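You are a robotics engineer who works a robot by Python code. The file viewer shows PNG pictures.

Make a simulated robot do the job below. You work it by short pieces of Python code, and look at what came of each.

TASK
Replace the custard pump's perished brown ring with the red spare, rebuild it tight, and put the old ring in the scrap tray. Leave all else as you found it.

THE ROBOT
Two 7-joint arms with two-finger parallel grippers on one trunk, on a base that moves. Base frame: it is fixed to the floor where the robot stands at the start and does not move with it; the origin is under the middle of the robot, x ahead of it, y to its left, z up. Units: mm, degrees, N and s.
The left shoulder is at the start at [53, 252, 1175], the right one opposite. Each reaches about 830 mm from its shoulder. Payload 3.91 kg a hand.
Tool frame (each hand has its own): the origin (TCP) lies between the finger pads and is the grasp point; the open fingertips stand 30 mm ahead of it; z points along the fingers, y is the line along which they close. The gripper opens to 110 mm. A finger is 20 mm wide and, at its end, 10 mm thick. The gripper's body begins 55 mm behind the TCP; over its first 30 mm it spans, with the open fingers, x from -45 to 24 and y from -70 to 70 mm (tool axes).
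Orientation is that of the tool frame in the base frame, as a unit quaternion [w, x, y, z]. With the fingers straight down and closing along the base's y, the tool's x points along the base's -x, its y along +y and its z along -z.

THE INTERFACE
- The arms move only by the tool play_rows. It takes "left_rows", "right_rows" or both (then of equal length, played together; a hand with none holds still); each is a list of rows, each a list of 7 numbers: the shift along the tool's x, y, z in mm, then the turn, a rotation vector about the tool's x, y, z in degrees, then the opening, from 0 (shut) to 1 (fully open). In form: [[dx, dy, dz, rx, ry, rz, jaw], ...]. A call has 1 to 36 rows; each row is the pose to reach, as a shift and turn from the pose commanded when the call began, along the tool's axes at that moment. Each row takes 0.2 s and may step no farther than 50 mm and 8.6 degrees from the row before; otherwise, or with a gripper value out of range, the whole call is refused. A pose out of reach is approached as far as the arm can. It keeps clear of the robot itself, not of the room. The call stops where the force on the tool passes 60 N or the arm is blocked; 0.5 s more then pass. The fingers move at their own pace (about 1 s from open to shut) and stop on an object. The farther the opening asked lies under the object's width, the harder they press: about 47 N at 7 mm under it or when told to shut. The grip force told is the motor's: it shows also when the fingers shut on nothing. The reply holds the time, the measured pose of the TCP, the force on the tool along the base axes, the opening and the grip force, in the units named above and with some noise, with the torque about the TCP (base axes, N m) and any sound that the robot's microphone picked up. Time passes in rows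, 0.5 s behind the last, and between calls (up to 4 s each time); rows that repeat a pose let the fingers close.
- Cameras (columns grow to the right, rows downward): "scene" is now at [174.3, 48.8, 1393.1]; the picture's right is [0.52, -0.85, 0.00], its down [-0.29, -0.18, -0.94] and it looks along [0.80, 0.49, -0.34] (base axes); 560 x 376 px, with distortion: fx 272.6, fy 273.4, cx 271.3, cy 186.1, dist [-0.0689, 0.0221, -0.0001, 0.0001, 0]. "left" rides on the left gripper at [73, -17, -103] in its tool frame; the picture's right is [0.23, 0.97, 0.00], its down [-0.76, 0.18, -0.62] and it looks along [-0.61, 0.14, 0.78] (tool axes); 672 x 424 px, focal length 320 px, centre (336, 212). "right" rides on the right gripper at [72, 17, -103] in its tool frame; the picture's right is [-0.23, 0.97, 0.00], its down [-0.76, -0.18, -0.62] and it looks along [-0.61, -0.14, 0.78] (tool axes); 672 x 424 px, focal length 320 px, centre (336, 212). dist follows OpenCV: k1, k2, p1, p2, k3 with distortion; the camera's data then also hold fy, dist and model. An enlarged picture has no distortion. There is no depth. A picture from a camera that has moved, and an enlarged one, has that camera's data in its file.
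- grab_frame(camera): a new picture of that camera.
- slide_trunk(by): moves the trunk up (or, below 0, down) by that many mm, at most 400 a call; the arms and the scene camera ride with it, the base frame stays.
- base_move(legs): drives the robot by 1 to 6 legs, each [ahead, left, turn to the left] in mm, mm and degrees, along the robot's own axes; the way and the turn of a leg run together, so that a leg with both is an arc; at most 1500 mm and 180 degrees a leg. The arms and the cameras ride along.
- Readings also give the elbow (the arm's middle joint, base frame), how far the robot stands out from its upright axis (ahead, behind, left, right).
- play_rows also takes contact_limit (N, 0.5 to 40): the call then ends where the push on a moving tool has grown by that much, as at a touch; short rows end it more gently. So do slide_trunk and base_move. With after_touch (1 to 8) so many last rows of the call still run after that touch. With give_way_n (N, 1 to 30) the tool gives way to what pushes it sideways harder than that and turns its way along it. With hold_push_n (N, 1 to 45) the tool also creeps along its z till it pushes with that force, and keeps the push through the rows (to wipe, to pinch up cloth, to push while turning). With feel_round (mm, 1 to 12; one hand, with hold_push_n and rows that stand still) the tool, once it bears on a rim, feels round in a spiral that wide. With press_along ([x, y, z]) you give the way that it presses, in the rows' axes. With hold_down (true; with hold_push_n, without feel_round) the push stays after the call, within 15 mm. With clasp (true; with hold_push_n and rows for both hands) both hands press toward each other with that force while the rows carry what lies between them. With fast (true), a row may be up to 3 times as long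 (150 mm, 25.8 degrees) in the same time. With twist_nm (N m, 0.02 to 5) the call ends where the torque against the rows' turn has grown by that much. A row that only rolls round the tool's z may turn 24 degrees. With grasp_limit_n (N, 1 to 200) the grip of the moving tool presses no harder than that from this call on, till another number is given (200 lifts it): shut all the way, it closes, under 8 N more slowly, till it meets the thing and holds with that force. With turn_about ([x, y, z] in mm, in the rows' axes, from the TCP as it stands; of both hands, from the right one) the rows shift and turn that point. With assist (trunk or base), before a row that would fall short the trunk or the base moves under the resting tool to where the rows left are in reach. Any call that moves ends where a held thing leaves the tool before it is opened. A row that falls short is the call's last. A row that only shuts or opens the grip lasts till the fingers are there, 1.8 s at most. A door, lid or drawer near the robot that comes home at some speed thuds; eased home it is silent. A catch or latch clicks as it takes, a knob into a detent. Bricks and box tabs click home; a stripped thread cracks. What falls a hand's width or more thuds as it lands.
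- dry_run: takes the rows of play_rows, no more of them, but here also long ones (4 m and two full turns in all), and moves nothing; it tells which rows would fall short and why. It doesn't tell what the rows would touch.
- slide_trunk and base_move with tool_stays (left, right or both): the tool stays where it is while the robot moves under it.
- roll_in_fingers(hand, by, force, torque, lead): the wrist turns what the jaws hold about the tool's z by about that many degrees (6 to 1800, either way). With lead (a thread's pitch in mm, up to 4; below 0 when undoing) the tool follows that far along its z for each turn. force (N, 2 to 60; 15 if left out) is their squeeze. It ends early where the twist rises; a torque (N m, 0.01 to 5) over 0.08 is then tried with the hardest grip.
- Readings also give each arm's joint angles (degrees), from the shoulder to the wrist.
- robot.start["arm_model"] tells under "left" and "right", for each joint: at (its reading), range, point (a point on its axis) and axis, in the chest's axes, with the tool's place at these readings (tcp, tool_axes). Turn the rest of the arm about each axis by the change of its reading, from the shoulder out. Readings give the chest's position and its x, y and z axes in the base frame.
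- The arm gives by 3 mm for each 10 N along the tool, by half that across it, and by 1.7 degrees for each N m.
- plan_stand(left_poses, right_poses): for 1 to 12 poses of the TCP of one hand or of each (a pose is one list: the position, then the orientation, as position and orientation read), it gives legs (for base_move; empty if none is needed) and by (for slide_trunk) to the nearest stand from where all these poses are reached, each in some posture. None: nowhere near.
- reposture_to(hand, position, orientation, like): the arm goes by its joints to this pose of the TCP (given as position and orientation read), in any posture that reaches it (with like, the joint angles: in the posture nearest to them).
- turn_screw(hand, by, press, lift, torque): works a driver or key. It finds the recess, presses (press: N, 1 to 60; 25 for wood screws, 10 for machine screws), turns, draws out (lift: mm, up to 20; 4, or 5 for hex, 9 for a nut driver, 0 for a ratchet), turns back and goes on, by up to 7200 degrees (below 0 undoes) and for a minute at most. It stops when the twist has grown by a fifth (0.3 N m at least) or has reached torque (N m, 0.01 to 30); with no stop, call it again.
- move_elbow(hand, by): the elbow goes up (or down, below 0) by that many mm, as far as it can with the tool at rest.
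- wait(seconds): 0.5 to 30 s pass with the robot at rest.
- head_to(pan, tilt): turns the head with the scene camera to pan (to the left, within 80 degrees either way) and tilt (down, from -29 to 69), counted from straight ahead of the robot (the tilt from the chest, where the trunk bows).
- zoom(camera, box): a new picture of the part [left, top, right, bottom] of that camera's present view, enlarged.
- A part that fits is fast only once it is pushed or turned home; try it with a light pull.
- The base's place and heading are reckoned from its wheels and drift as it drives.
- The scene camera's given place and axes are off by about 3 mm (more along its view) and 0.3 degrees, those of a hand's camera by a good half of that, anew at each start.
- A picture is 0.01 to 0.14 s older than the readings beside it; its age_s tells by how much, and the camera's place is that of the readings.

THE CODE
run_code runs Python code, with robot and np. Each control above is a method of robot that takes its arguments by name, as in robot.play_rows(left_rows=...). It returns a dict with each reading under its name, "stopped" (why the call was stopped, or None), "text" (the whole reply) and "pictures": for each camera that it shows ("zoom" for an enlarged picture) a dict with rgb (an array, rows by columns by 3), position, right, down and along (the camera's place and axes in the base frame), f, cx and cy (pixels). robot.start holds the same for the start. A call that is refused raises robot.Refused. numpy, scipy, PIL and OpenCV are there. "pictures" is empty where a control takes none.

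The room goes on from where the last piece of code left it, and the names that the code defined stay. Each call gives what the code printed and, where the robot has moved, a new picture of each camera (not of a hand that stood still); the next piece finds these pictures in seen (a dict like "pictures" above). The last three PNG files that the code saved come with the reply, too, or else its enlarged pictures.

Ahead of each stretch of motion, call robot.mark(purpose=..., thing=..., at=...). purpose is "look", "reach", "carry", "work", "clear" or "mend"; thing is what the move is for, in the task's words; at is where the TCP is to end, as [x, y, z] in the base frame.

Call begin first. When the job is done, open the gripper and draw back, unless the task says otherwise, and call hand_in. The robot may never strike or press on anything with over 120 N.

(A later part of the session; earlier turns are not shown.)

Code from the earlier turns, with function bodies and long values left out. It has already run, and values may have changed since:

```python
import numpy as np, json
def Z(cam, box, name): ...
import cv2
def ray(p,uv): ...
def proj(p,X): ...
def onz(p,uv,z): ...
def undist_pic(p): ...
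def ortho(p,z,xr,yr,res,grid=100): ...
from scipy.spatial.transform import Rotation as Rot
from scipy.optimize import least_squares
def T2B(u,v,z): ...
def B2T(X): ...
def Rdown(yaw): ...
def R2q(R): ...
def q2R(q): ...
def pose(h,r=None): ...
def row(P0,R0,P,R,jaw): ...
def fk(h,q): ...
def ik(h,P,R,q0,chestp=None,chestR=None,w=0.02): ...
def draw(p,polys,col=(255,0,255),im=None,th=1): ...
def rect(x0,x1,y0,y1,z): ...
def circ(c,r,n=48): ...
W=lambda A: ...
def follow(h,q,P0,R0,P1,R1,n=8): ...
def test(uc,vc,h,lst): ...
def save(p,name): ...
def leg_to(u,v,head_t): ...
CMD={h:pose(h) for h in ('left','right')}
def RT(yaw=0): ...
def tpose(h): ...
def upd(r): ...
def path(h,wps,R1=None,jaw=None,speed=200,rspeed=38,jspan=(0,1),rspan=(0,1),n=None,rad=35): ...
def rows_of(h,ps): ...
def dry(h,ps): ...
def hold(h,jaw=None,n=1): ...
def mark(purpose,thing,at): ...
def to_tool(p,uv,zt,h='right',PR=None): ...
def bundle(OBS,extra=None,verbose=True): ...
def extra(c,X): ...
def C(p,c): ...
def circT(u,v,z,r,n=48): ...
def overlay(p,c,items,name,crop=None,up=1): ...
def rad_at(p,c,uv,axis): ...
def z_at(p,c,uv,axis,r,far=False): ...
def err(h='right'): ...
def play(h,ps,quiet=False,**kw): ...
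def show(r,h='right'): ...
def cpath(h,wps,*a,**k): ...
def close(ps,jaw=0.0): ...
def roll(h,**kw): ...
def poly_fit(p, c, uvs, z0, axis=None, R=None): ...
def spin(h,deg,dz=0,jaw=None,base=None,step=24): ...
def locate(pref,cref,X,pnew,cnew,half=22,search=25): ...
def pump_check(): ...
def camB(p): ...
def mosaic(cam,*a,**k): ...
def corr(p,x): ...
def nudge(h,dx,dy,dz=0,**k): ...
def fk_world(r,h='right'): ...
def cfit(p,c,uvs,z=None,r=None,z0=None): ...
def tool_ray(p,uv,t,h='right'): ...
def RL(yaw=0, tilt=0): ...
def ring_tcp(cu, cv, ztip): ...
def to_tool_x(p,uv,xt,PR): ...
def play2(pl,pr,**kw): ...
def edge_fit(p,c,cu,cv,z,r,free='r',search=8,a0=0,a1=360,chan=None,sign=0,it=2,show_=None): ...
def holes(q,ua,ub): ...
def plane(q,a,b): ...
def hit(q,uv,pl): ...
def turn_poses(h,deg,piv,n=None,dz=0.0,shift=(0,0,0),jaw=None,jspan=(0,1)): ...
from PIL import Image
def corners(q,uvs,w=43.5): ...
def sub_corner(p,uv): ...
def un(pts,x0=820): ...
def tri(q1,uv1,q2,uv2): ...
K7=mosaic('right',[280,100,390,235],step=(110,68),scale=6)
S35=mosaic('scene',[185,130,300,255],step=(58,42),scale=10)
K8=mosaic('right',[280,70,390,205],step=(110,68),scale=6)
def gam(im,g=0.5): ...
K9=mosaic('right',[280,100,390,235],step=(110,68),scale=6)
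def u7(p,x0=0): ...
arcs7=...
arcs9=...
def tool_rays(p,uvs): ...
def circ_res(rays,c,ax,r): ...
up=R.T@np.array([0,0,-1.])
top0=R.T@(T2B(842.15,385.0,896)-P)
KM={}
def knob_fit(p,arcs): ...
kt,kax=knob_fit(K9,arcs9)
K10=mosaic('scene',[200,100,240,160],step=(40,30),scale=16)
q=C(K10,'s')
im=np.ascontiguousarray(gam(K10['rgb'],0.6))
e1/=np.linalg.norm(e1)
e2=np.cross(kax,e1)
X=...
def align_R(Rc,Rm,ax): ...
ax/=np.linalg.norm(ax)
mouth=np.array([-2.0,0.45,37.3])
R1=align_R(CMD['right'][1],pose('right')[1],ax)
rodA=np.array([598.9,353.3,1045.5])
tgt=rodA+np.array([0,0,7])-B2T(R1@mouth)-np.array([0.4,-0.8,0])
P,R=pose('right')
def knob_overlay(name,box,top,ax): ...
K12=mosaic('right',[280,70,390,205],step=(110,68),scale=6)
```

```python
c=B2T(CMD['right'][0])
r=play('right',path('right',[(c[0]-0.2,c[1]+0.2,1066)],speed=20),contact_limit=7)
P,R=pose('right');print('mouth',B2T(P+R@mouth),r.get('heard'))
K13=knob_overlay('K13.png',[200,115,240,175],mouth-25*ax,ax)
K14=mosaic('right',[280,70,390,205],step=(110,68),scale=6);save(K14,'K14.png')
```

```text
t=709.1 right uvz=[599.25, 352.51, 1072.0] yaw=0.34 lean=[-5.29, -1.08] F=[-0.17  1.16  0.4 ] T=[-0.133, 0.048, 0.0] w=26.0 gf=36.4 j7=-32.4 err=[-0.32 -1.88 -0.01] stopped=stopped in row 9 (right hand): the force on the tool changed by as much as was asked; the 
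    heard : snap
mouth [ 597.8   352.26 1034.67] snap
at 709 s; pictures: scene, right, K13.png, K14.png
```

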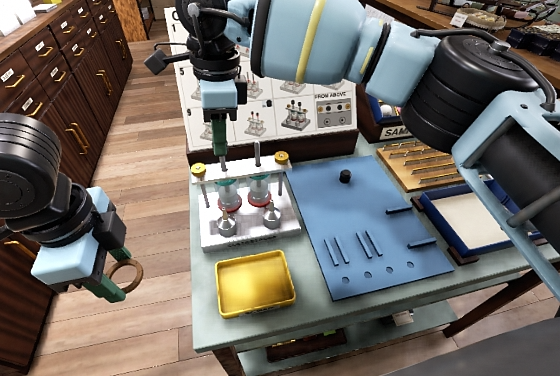

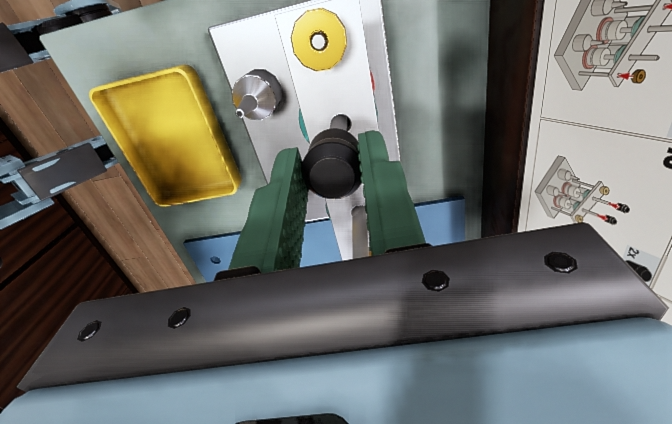

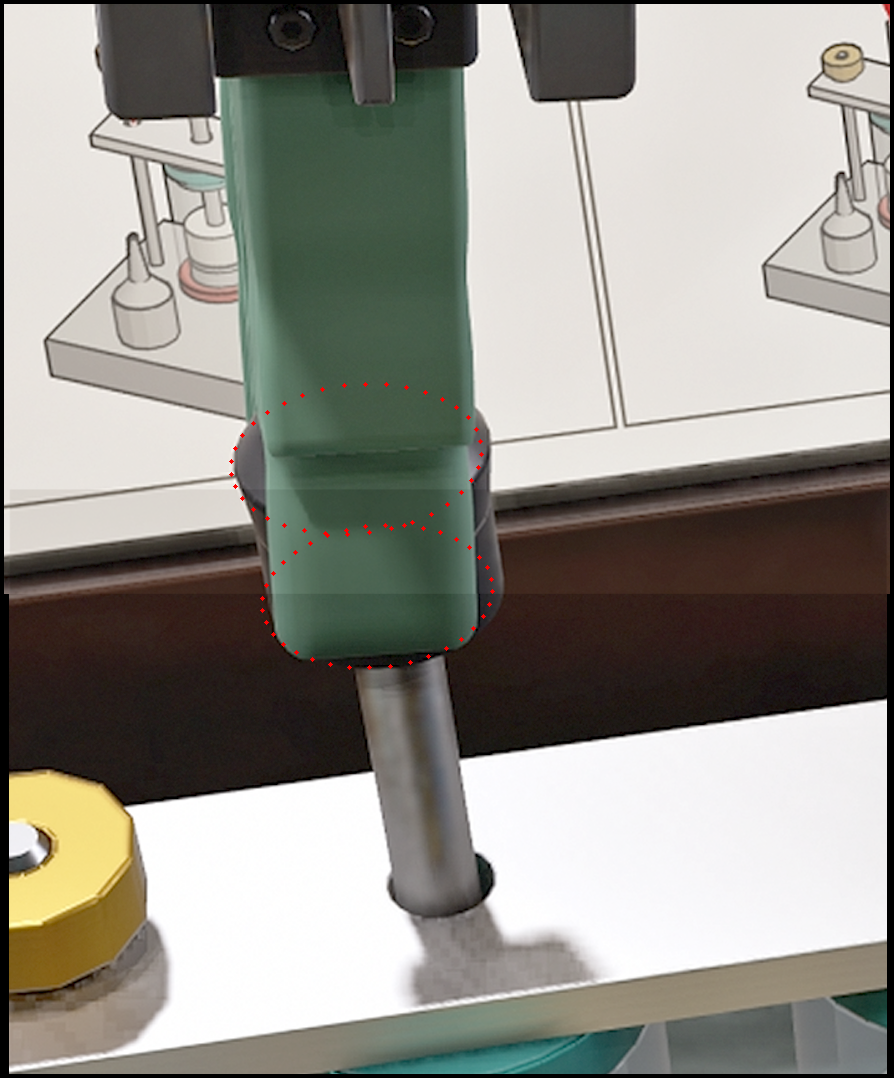

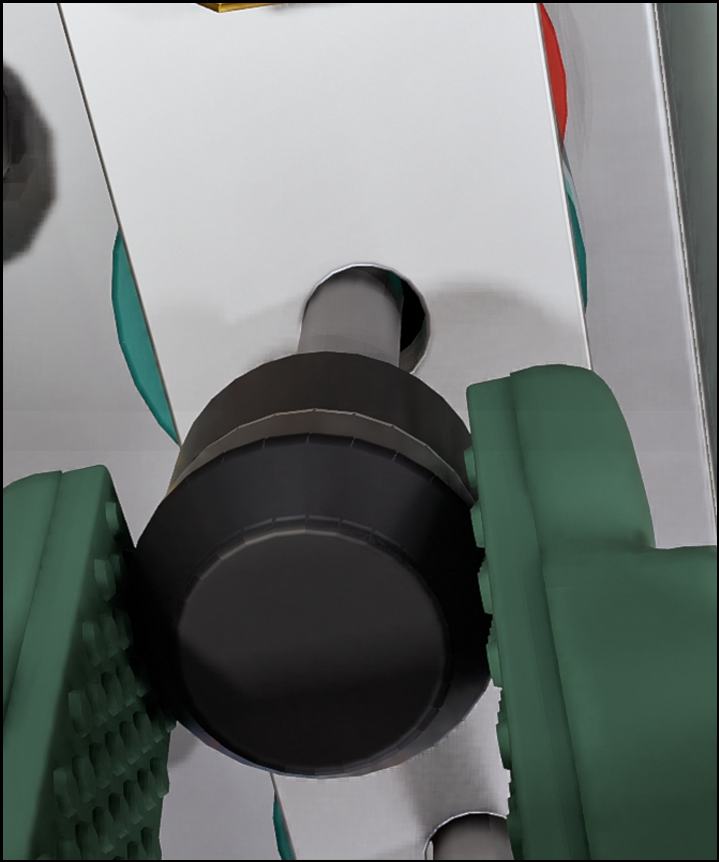

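```python
c=B2T(CMD['right'][0]);zseat=c[2]
mark('work','left black knob',(c[0],c[1],c[2]))
r=play('right',path('right',[(c[0],c[1],c[2]-7)],speed=12),contact_limit=14)
c=B2T(CMD['right'][0])
r=play('right',path('right',[(c[0],c[1],zseat+8)],speed=20),contact_limit=6)
S36=mosaic('scene',[185,130,300,255],step=(58,42),scale=10);save(S36,'S36.png')
```

```text
t=710.9 right uvz=[599.5, 353.68, 1072.3] yaw=0.34 lean=[-5.06, -1.11] F=[0.3  0.45 0.8 ] T=[-0.189, -0.073, 0.04] w=26.0 gf=36.3 j7=-32.4 err=[-0.08 -0.71  0.29] stopped=stopped in row 5 (right hand): the force on the tool changed by as much as was asked; the 
t=711.8 right uvz=[599.63, 353.35, 1077.9] yaw=0.34 lean=[-5.06, -1.11] F=[ 1.25 -0.36 -2.9 ] T=[-0.126, -0.066, -0.02] w=26.0 gf=36.4 j7=-32.5 err=[ 0.06 -1.04 -2.11] stopped=
at 712 s; pictures: scene, right, S36.png
```

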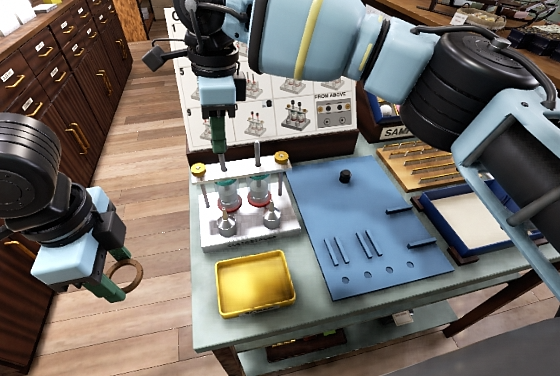

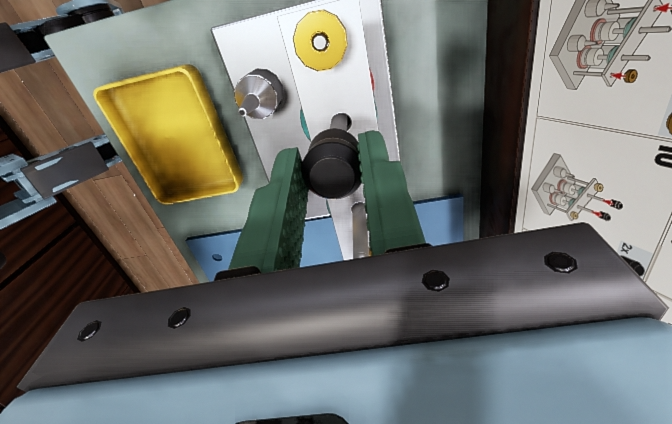

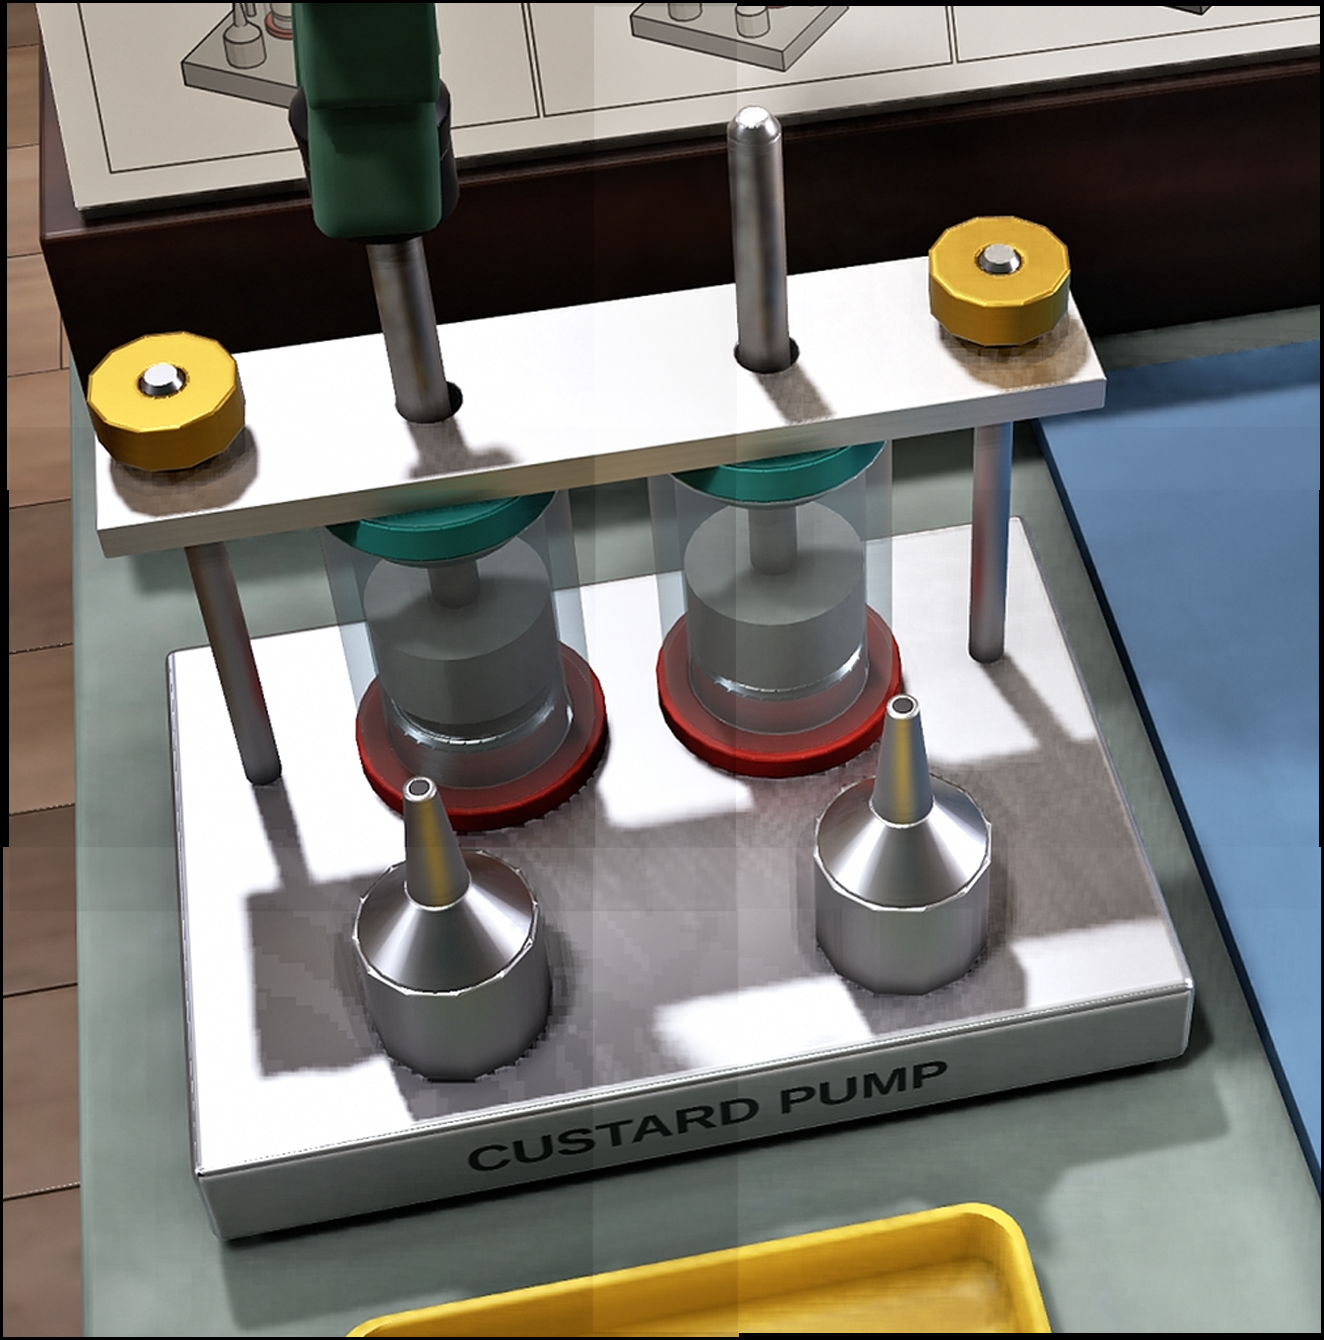

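```python
c=B2T(CMD['right'][0])
r=play('right',path('right',[(c[0],c[1],zseat-4)],speed=20),contact_limit=9)
c=B2T(CMD['right'][0])
mark('clear','left black knob',(c[0],c[1],1108))
r=play('right',hold('right',40/110),quiet=True)
mark('reach','right black knob',(885.4,385.2,904))
ps=path('right',[(c[0]+2,c[1],1116),(770,368,1112),(885,385,990),(885,385,940)],R1=RT(0),speed=190,rspan=(0.2,0.8),rad=28)
r=play('right',ps)
K15=mosaic('right',[280,80,390,195],step=(110,58),scale=6);save(K15,'K15.png')
S37=mosaic('scene',[185,120,300,255],step=(58,45),scale=10);save(S37,'S37.png')
```

```text
t=713.7 right uvz=[600.46, 353.89, 1071.9] yaw=0.33 lean=[-5.31, -1.31] F=[-0.47 -2.25  0.  ] T=[-0.199, 0.072, 0.02] w=26.0 gf=36.2 j7=-32.6 err=[ 0.89 -0.5   0.  ] stopped=stopped in row 5 (right hand): the force on the tool changed by as much as was asked; the 
t=717.7 right uvz=[885.06, 387.09, 937.6] yaw=0.49 lean=[-0.13, -0.1] F=[ 0.1  -0.02  0.3 ] T=[0.02, -0.004, 0.0] w=39.8 gf=0.1 j7=-57.9 err=[ 0.06  2.09 -2.4 ] stopped=
at 718 s; pictures: scene, right, K15.png, S37.png
```

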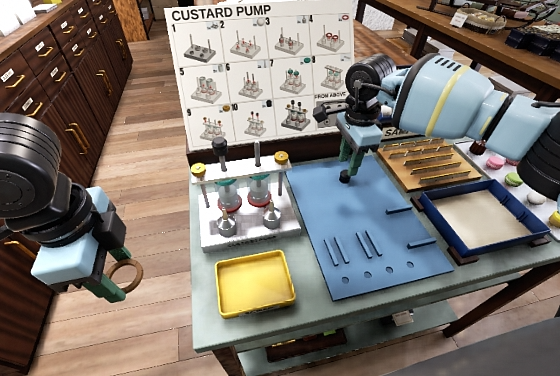

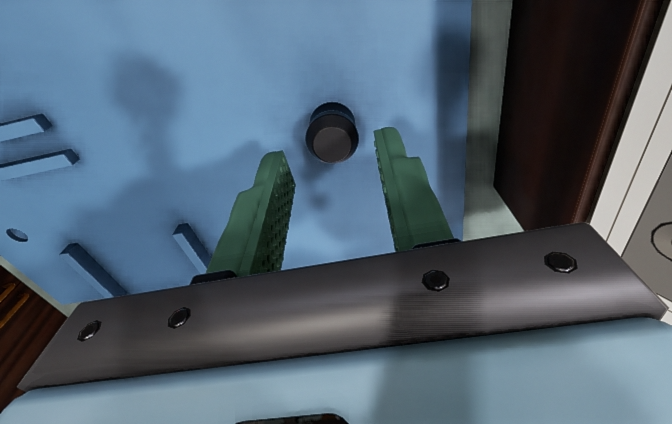

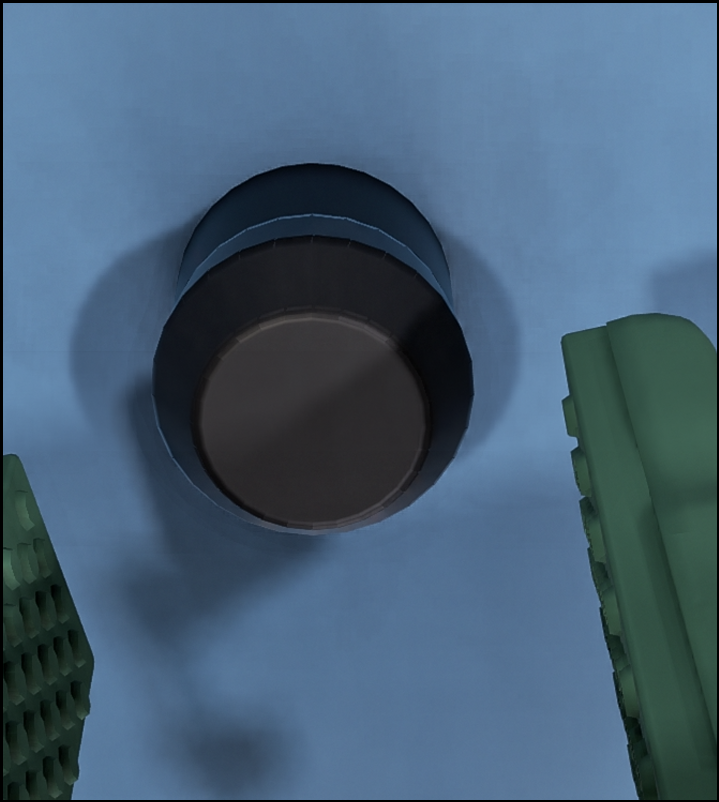

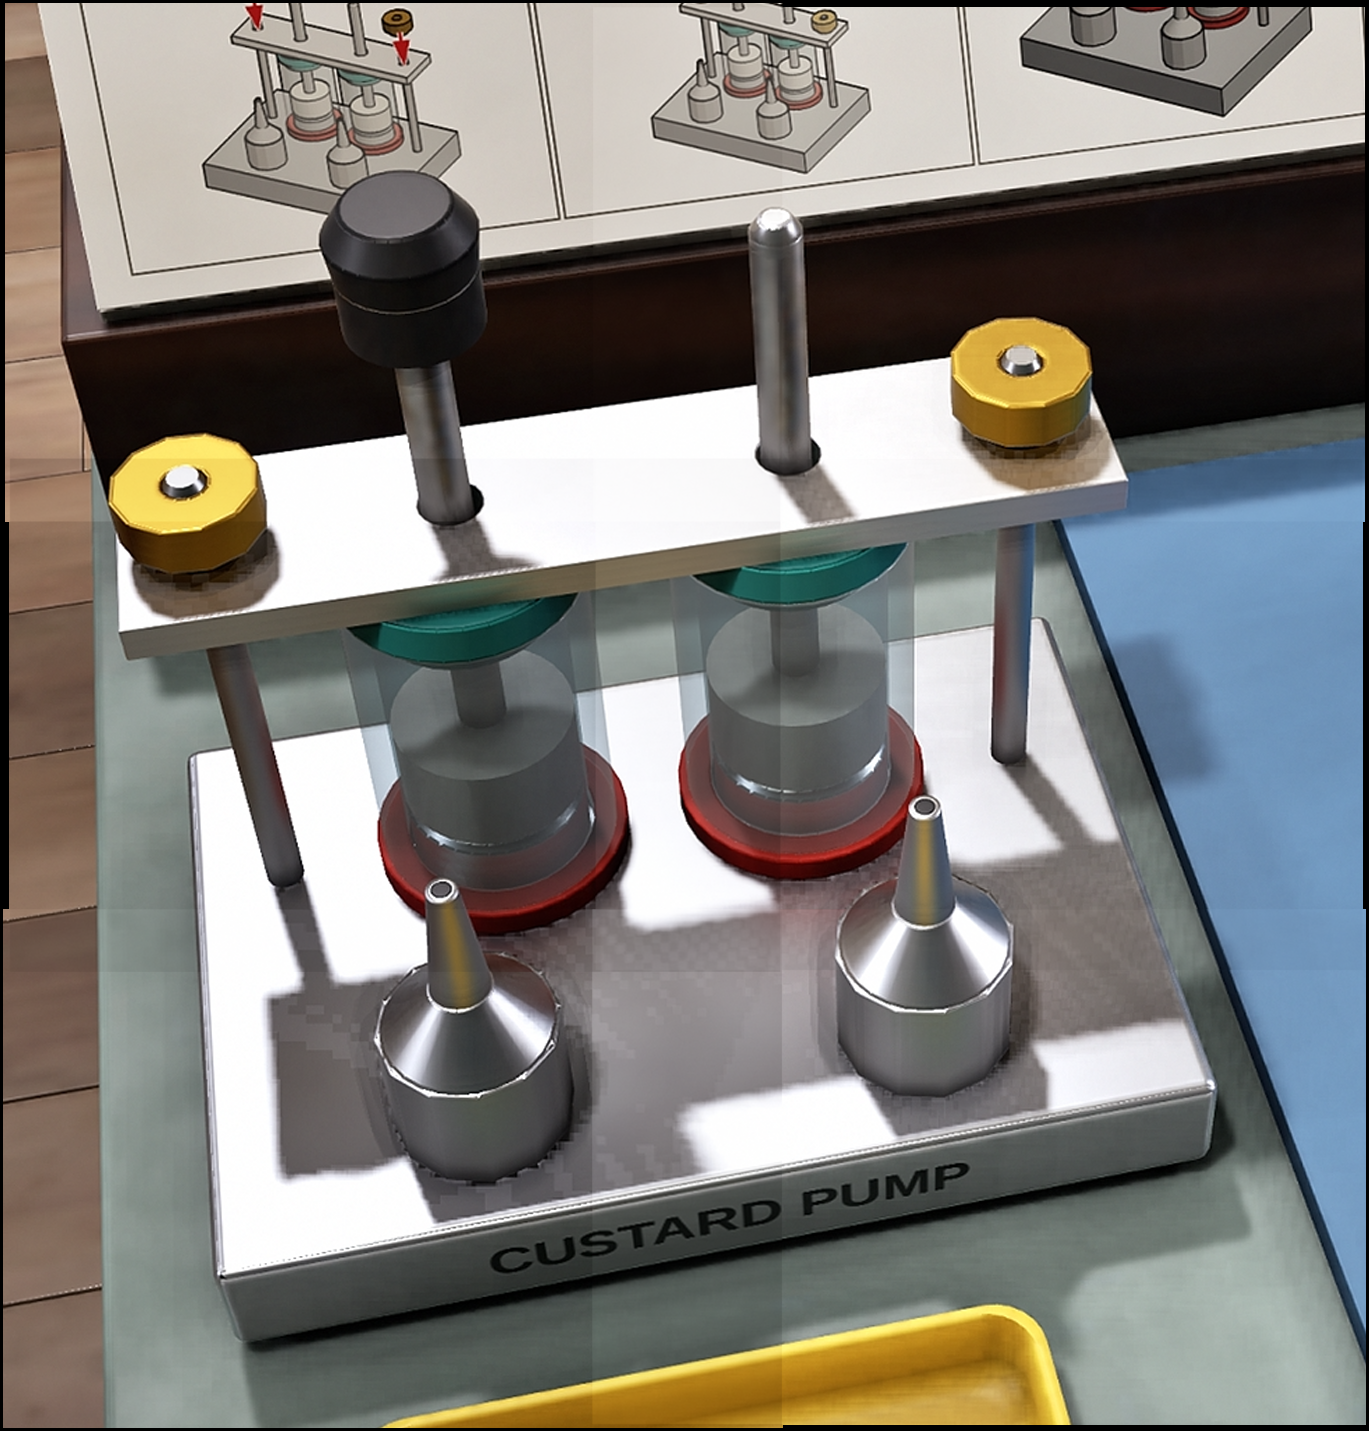

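```python
q=C(K15,'r');P,R=K15['PR'];X=onz(q,(313,421),P[2]-43.8);kt=R.T@(X-P);print(B2T(X),kt)
d=B2T(X-P);c=B2T(CMD['right'][0])
r=play('right',close(path('right',[(c[0]+d[0]+0.3,c[1]+d[1]+0.3,904)],speed=80)),grasp_limit_n=30)
K16=mosaic('right',[280,100,390,235],step=(110,68),scale=6)
c=B2T(CMD['right'][0])
mark('carry','right black knob',(665.2,353.5,1068))
r=play('right',path('right',[(c[0],c[1],c[2]+10)],speed=20),contact_limit=8)
K17=mosaic('right',[280,100,390,235],step=(110,68),scale=6)
im=np.hstack([gam(K16['rgb'][120:660,90:530]),gam(K17['rgb'][120:660,90:530])])
Image.fromarray(cv2.resize(im,None,fx=1.8,fy=1.8,interpolation=cv2.INTER_CUBIC)).save('cmp.png')
```

```text
[885.19 386.75 893.8 ] [-0.22 -0.27 43.8 ]
t=719.9 right uvz=[885.85, 384.98, 903.2] yaw=0.49 lean=[-0.13, -0.1] F=[-0.89 -0.33  0.7 ] T=[0.0, 0.0, -0.02] w=26.2 gf=27.0 j7=-58.3 err=[ 0.42  0.03 -0.8 ] stopped=
t=721.1 right uvz=[886.67, 387.47, 913.4] yaw=0.49 lean=[-0.13, -0.1] F=[ 0.02  0.1  -0.3 ] T=[0.012, 0.008, -0.01] w=26.2 gf=26.8 j7=-58.4 err=[ 1.24  2.51 -0.6 ] stopped=
at 721 s; pictures: scene, right, cmp.png
```

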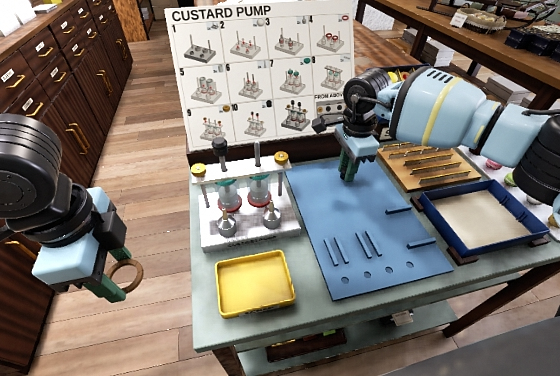

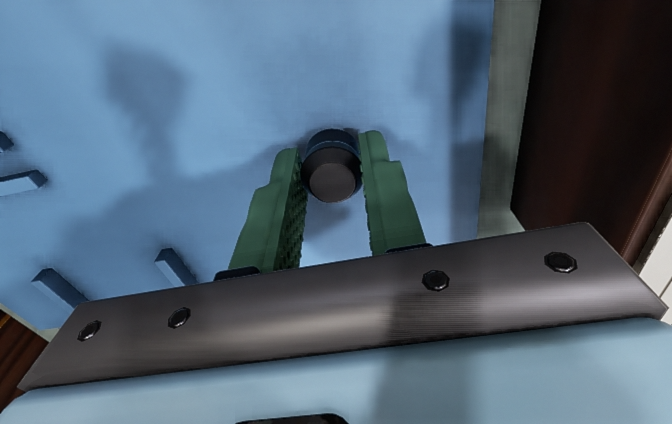

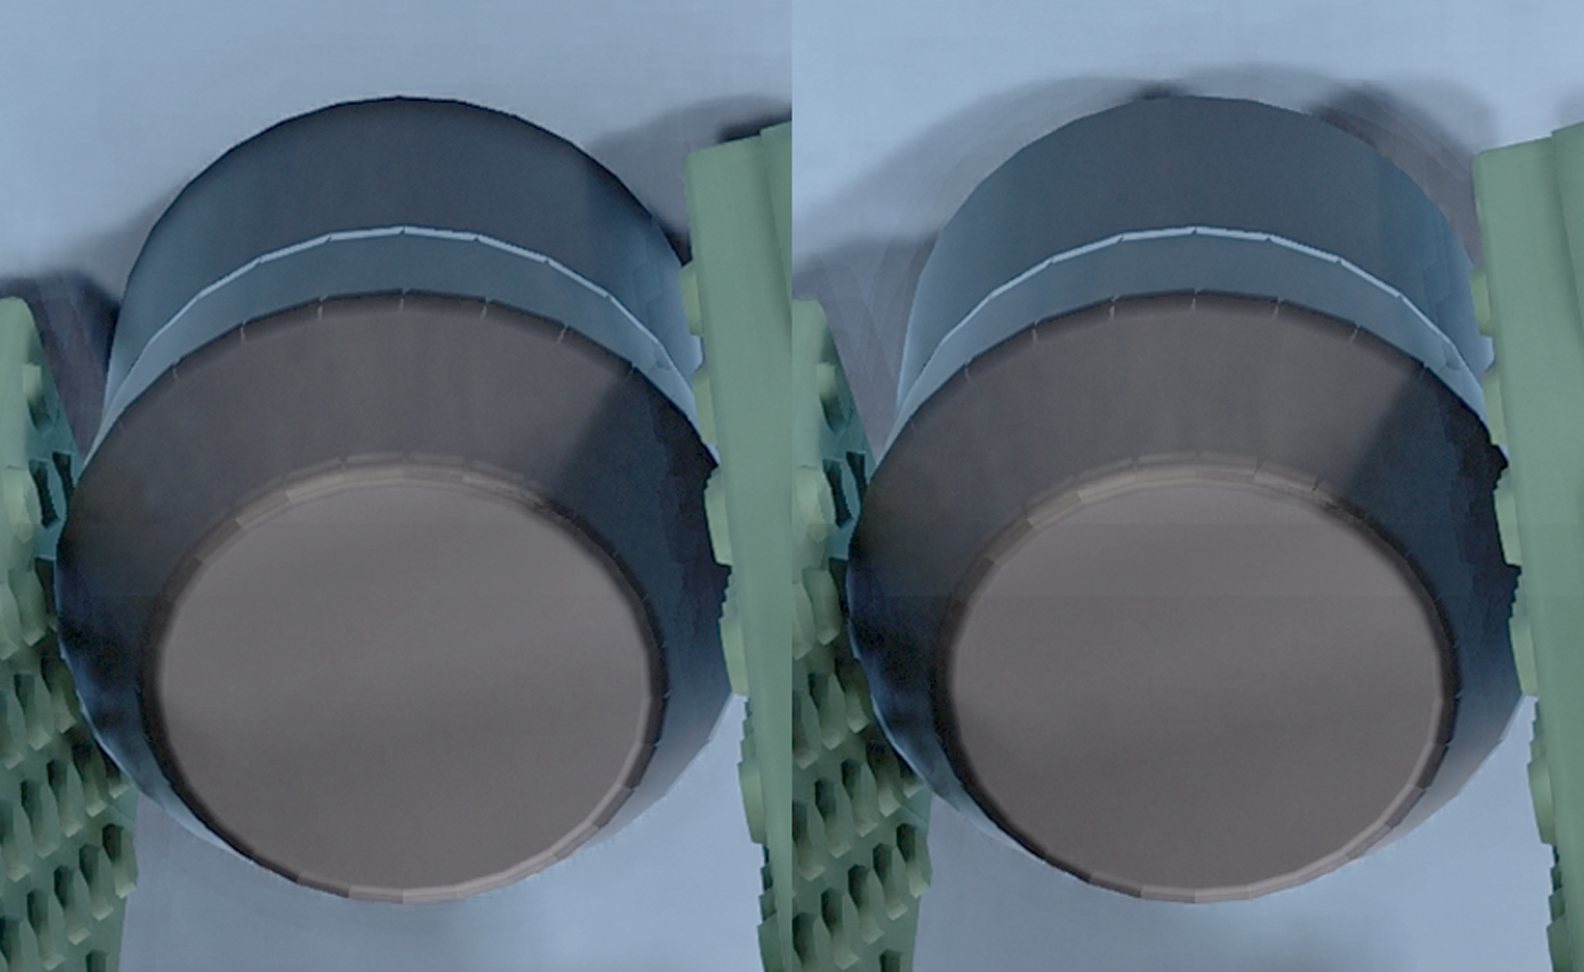

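```python
c=B2T(CMD['right'][0])
ps=path('right',[(c[0],c[1],985),(765,364,1121),(665.6,353.4,1121)],R1=RT(0),speed=150,rad=60)
print(len(ps),dry('right',ps))
r=play('right',ps)
K18=mosaic('right',[280,70,390,205],step=(110,68),scale=6);save(K18,'K18.png')
K19=mosaic('right',[280,100,390,235],step=(110,68),scale=6)
im=np.hstack([gam(K16['rgb'][120:660,90:530]),gam(K19['rgb'][120:660,90:530])])
Image.fromarray(cv2.resize(im,None,fx=1.8,fy=1.8,interpolation=cv2.INTER_CUBIC)).save('cmp.png')
```

```text
17 every row is in reach
t=724.8 right uvz=[664.96, 353.59, 1119.9] yaw=0.49 lean=[-0.13, -0.1] F=[ 0.53  0.09 -0.7 ] T=[0.0, 0.0, 0.03] w=26.2 gf=27.1 j7=-35.0 err=[-0.64  0.19 -1.1 ] stopped=
at 725 s; pictures: scene, right, K18.png, cmp.png
```

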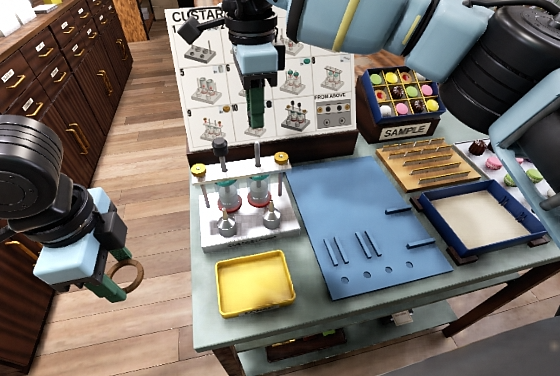

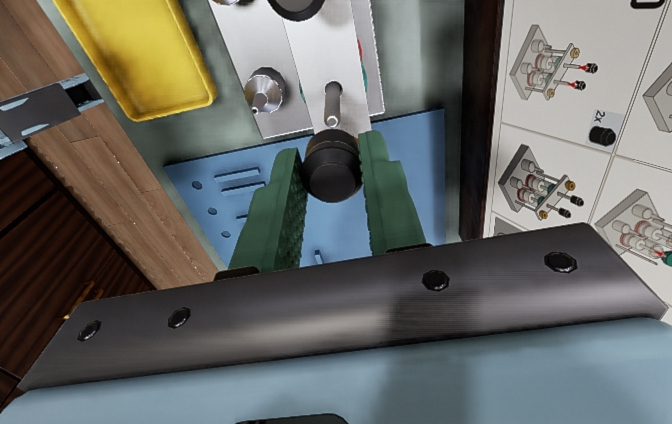

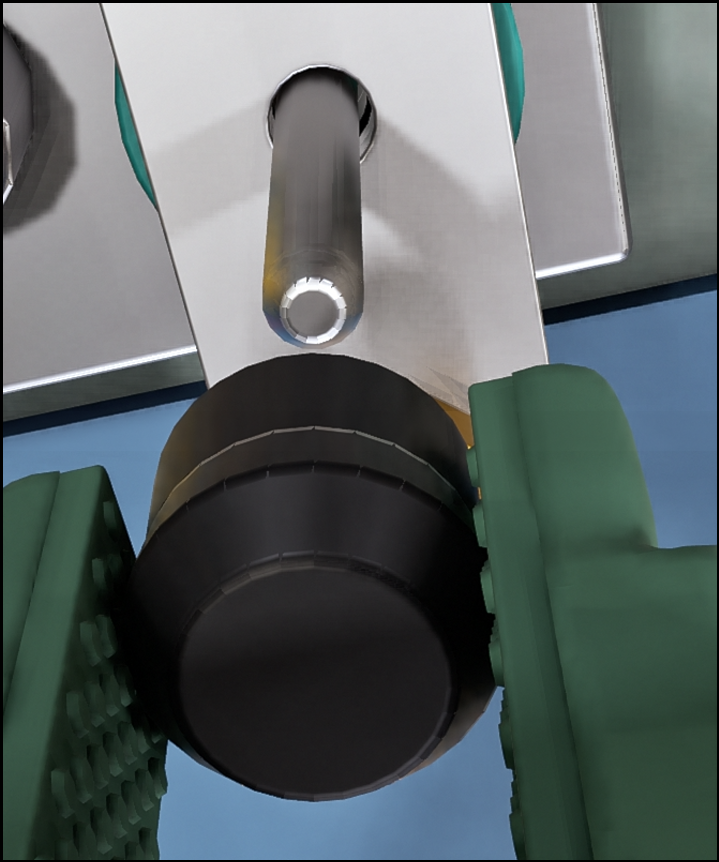

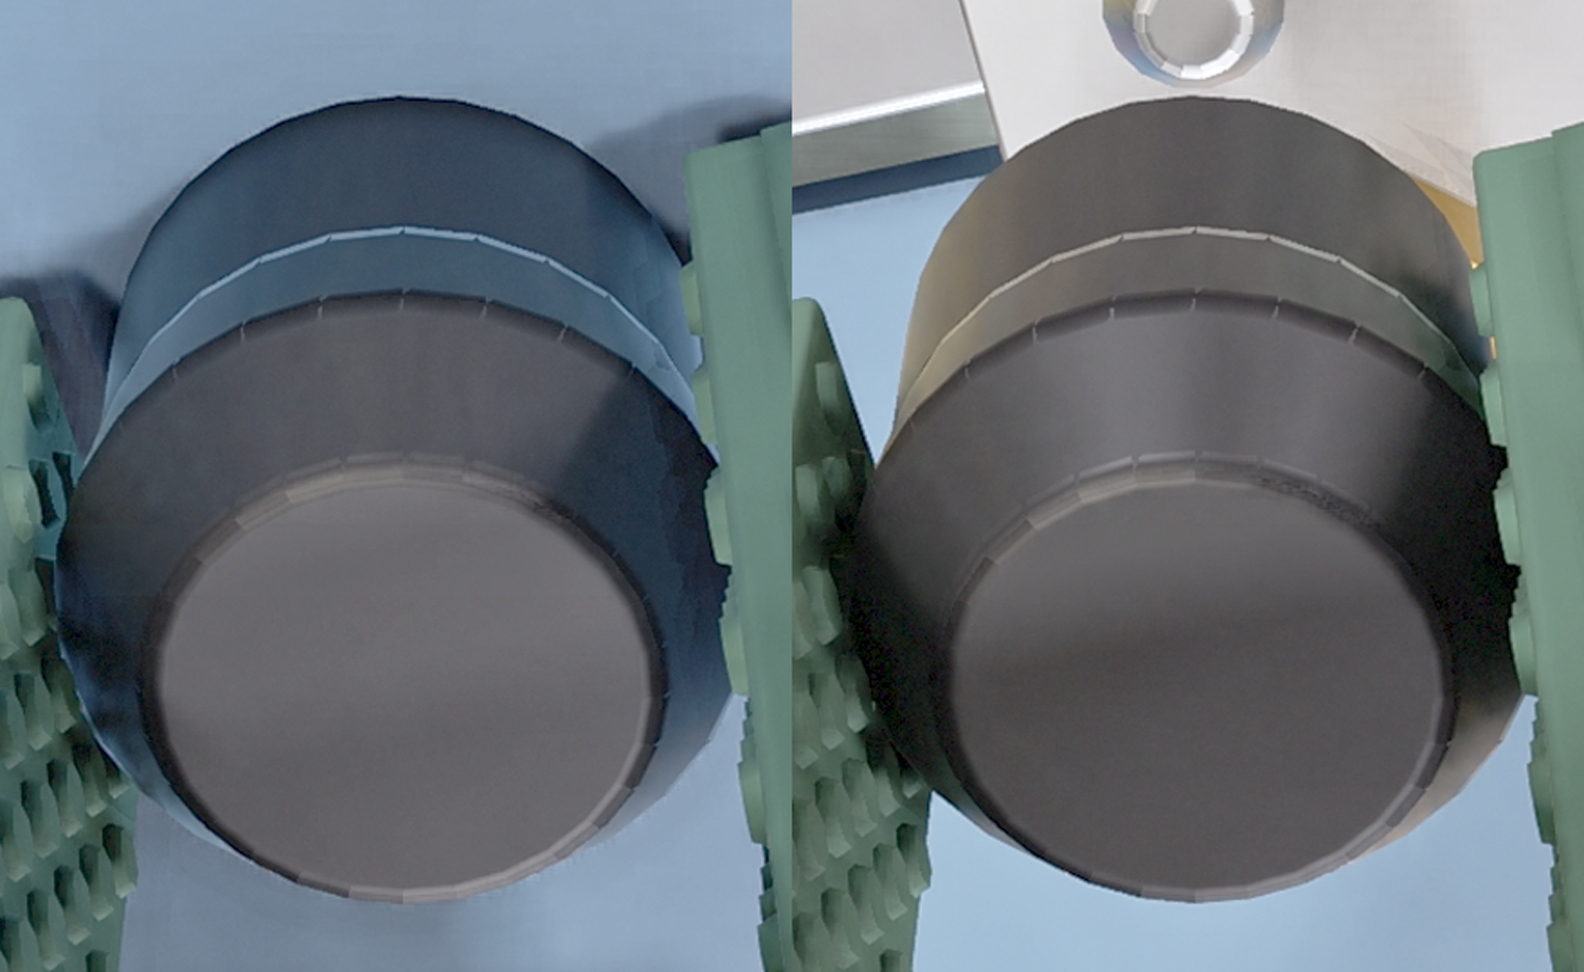

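```python
q=C(K16,'r');P,R=K16['PR'];X=onz(q,(314,500),P[2]-7.6);KT=R.T@(X-P);print(KT)
q=C(K18,'r');P,R=K18['PR'];X=onz(q,(314,312),1045.5);print('rod',B2T(X),R.T@(X-P))
mouth=KT+np.array([0,0,25]);d=B2T(X-(P+R@mouth));print(d)
assert np.hypot(d[0],d[1])<3
c=B2T(CMD['right'][0]);t=c[:2]+d[:2]
r=play('right',path('right',[(t[0],t[1],1088)],speed=70),quiet=True)
P,R=pose('right');print('mouth',B2T(P+R@mouth))
r=play('right',path('right',[(t[0],t[1],1060)],speed=20),contact_limit=12)
P,R=pose('right');print('mouth',B2T(P+R@mouth),r.get('heard'))
K20=knob_overlay('K20.png',[237,112,277,172],KT,np.array([0,0,1.]))
```

```text
[0.72 0.26 7.6 ]
rod [ 665.77  353.   1045.5 ] [-0.97 -0.46 74.4 ]
[  1.61  -0.79 -41.8 ]
mouth [ 665.78  352.23 1055.1 ]
t=728.5 right uvz=[666.95, 352.36, 1068.9] yaw=0.49 lean=[-0.29, 0.6] F=[-0.85 -0.64  0.6 ] T=[0.036, 0.023, 0.04] w=26.2 gf=27.0 j7=-33.2 err=[-0.26 -0.25  0.  ] stopped=stopped in row 10 (right hand): the force on the tool changed by as much as was asked; the
    heard : snap
mouth [ 666.07  352.96 1036.31] snap
at 728 s; pictures: scene, right, K20.png
```

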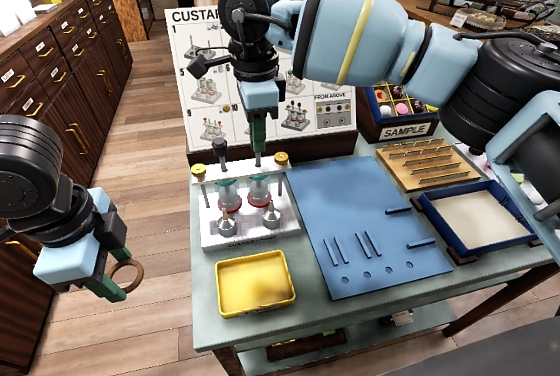

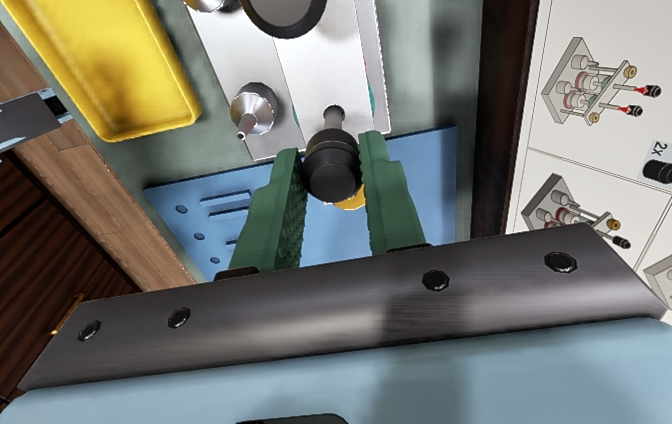

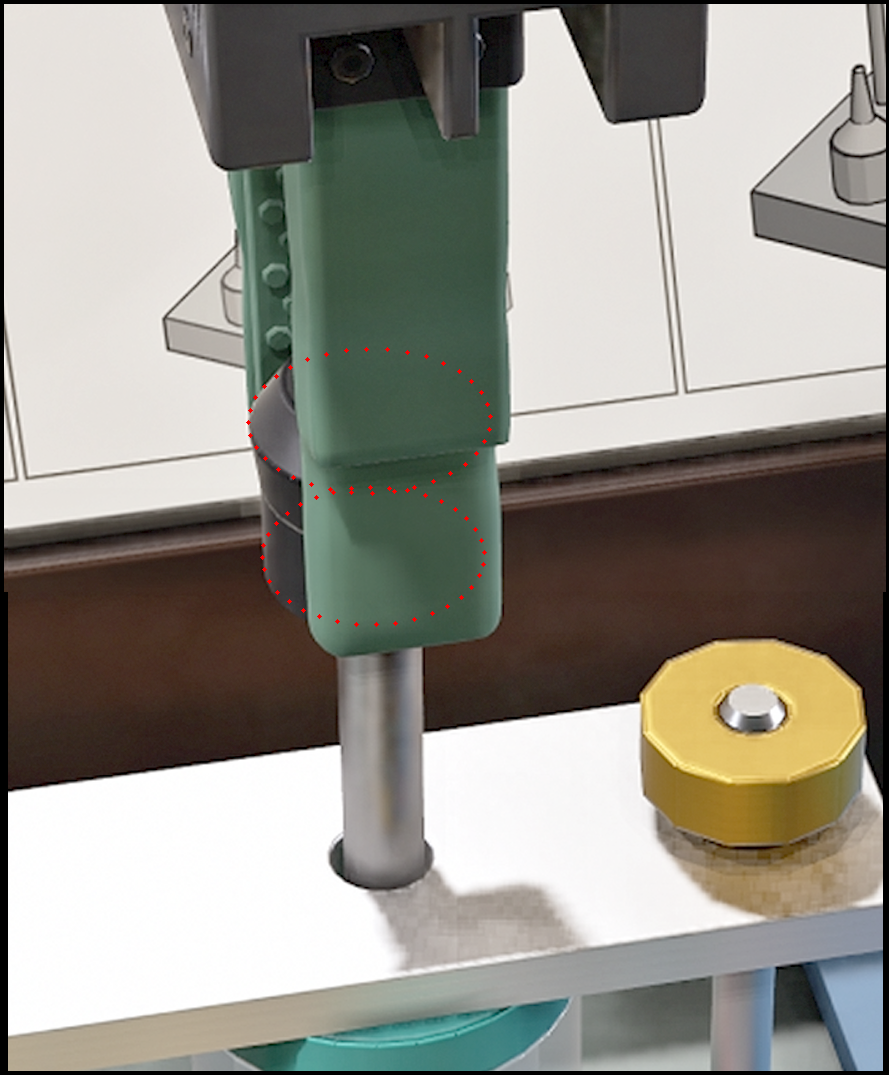

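```python
c=B2T(CMD['right'][0]);zseat=c[2]
mark('work','right black knob',(c[0],c[1],c[2]))
r=play('right',path('right',[(c[0],c[1],zseat+8)],speed=20),contact_limit=6)
S38=mosaic('scene',[185,130,300,255],step=(58,42),scale=10);save(S38,'S38.png')
```

```text
t=729.4 right uvz=[668.19, 352.92, 1075.3] yaw=0.37 lean=[0.13, 0.1] F=[-0.05  0.73 -1.  ] T=[0.102, 0.05, -0.02] w=26.2 gf=26.9 j7=-33.7 err=[ 0.98  0.3  -1.6 ] stopped=
at 729 s; pictures: scene, right, S38.png
```

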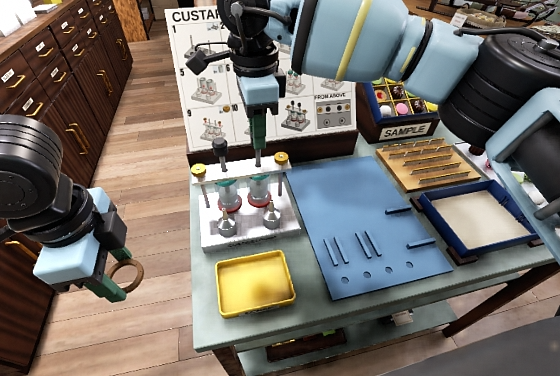

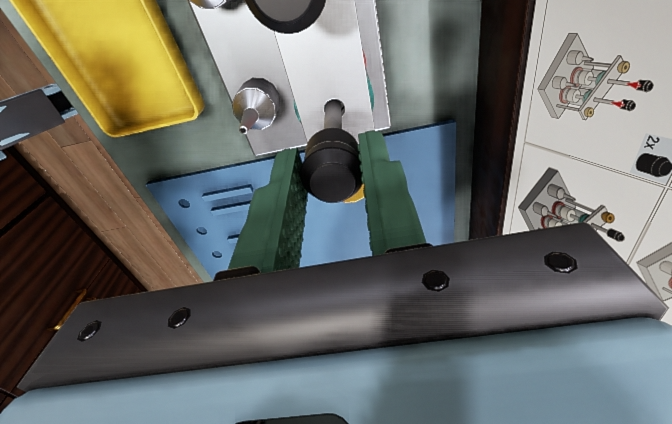

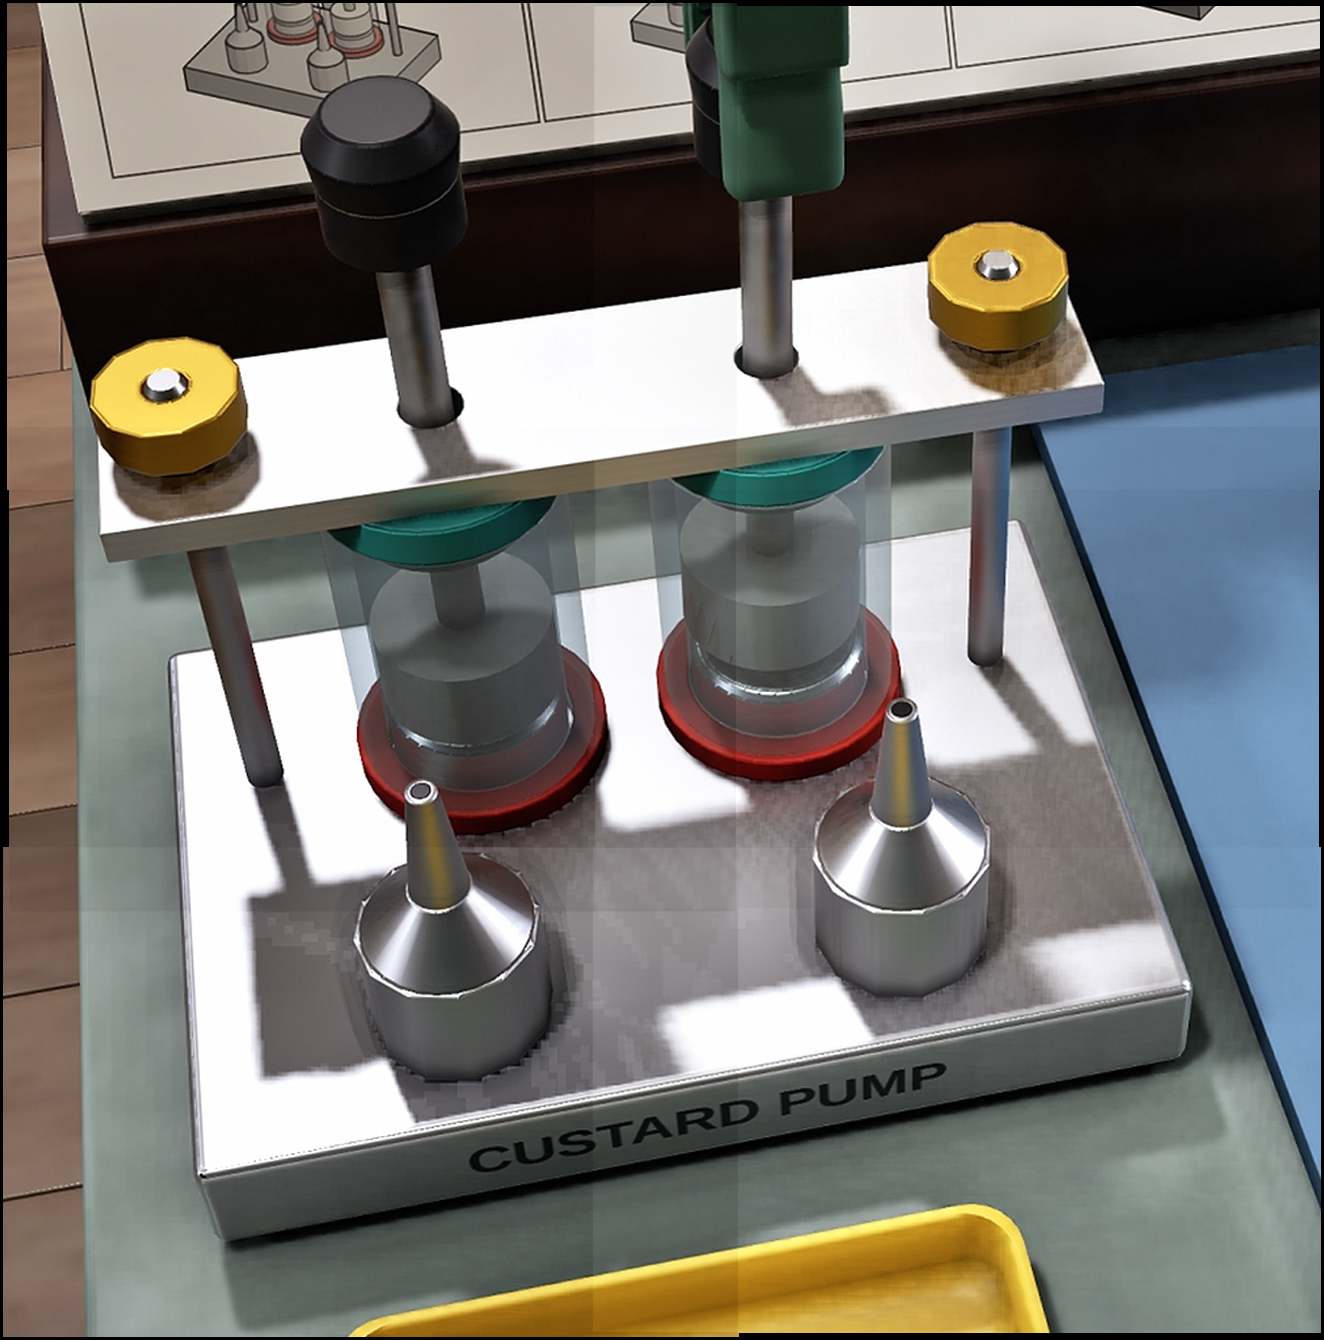

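```python
c=B2T(CMD['right'][0])
r=play('right',path('right',[(c[0],c[1],zseat-4)],speed=20),contact_limit=8)
c=B2T(CMD['right'][0])
mark('clear','right black knob',(880,290,1120))
r=play('right',hold('right',44/110),quiet=True)
ps=path('right',[(c[0],c[1],1125),(880,290,1125)],jaw=0.7,jspan=(0.3,0.9),speed=170,rad=25)
print(dry('right',ps))
r=play('right',ps)
S39=mosaic('scene',[185,120,305,325],step=(60,42),scale=6);save(S39,'S39.png')
L1=robot.grab_frame(camera='left')['pictures']['left'];L1['PR']=pose('left');save(L1,'L1.png')
L2=mosaic('scene',[60,230,160,320],step=(50,45),scale=8);save(L2,'L2.png')
```

```text
t=731.2 right uvz=[667.36, 354.32, 1068.8] yaw=0.37 lean=[0.13, 0.1] F=[-0.88  0.18 -0.4 ] T=[0.049, 0.041, -0.03] w=26.2 gf=27.4 j7=-33.6 err=[0.15 1.7  0.  ] stopped=stopped in row 5 (right hand): the force on the tool changed by as much as was asked; the 
every row is in reach
t=734.6 right uvz=[877.89, 289.7, 1127.2] yaw=0.72 lean=[-0.11, 0.01] F=[ 0.15  1.2  -0.6 ] T=[0.016, 0.027, -0.02] w=77.1 gf=0.1 j7=-43.9 err=[-2.11 -0.3   2.2 ] stopped=
at 735 s; pictures: scene, right, S39.png, L1.png, L2.png
```

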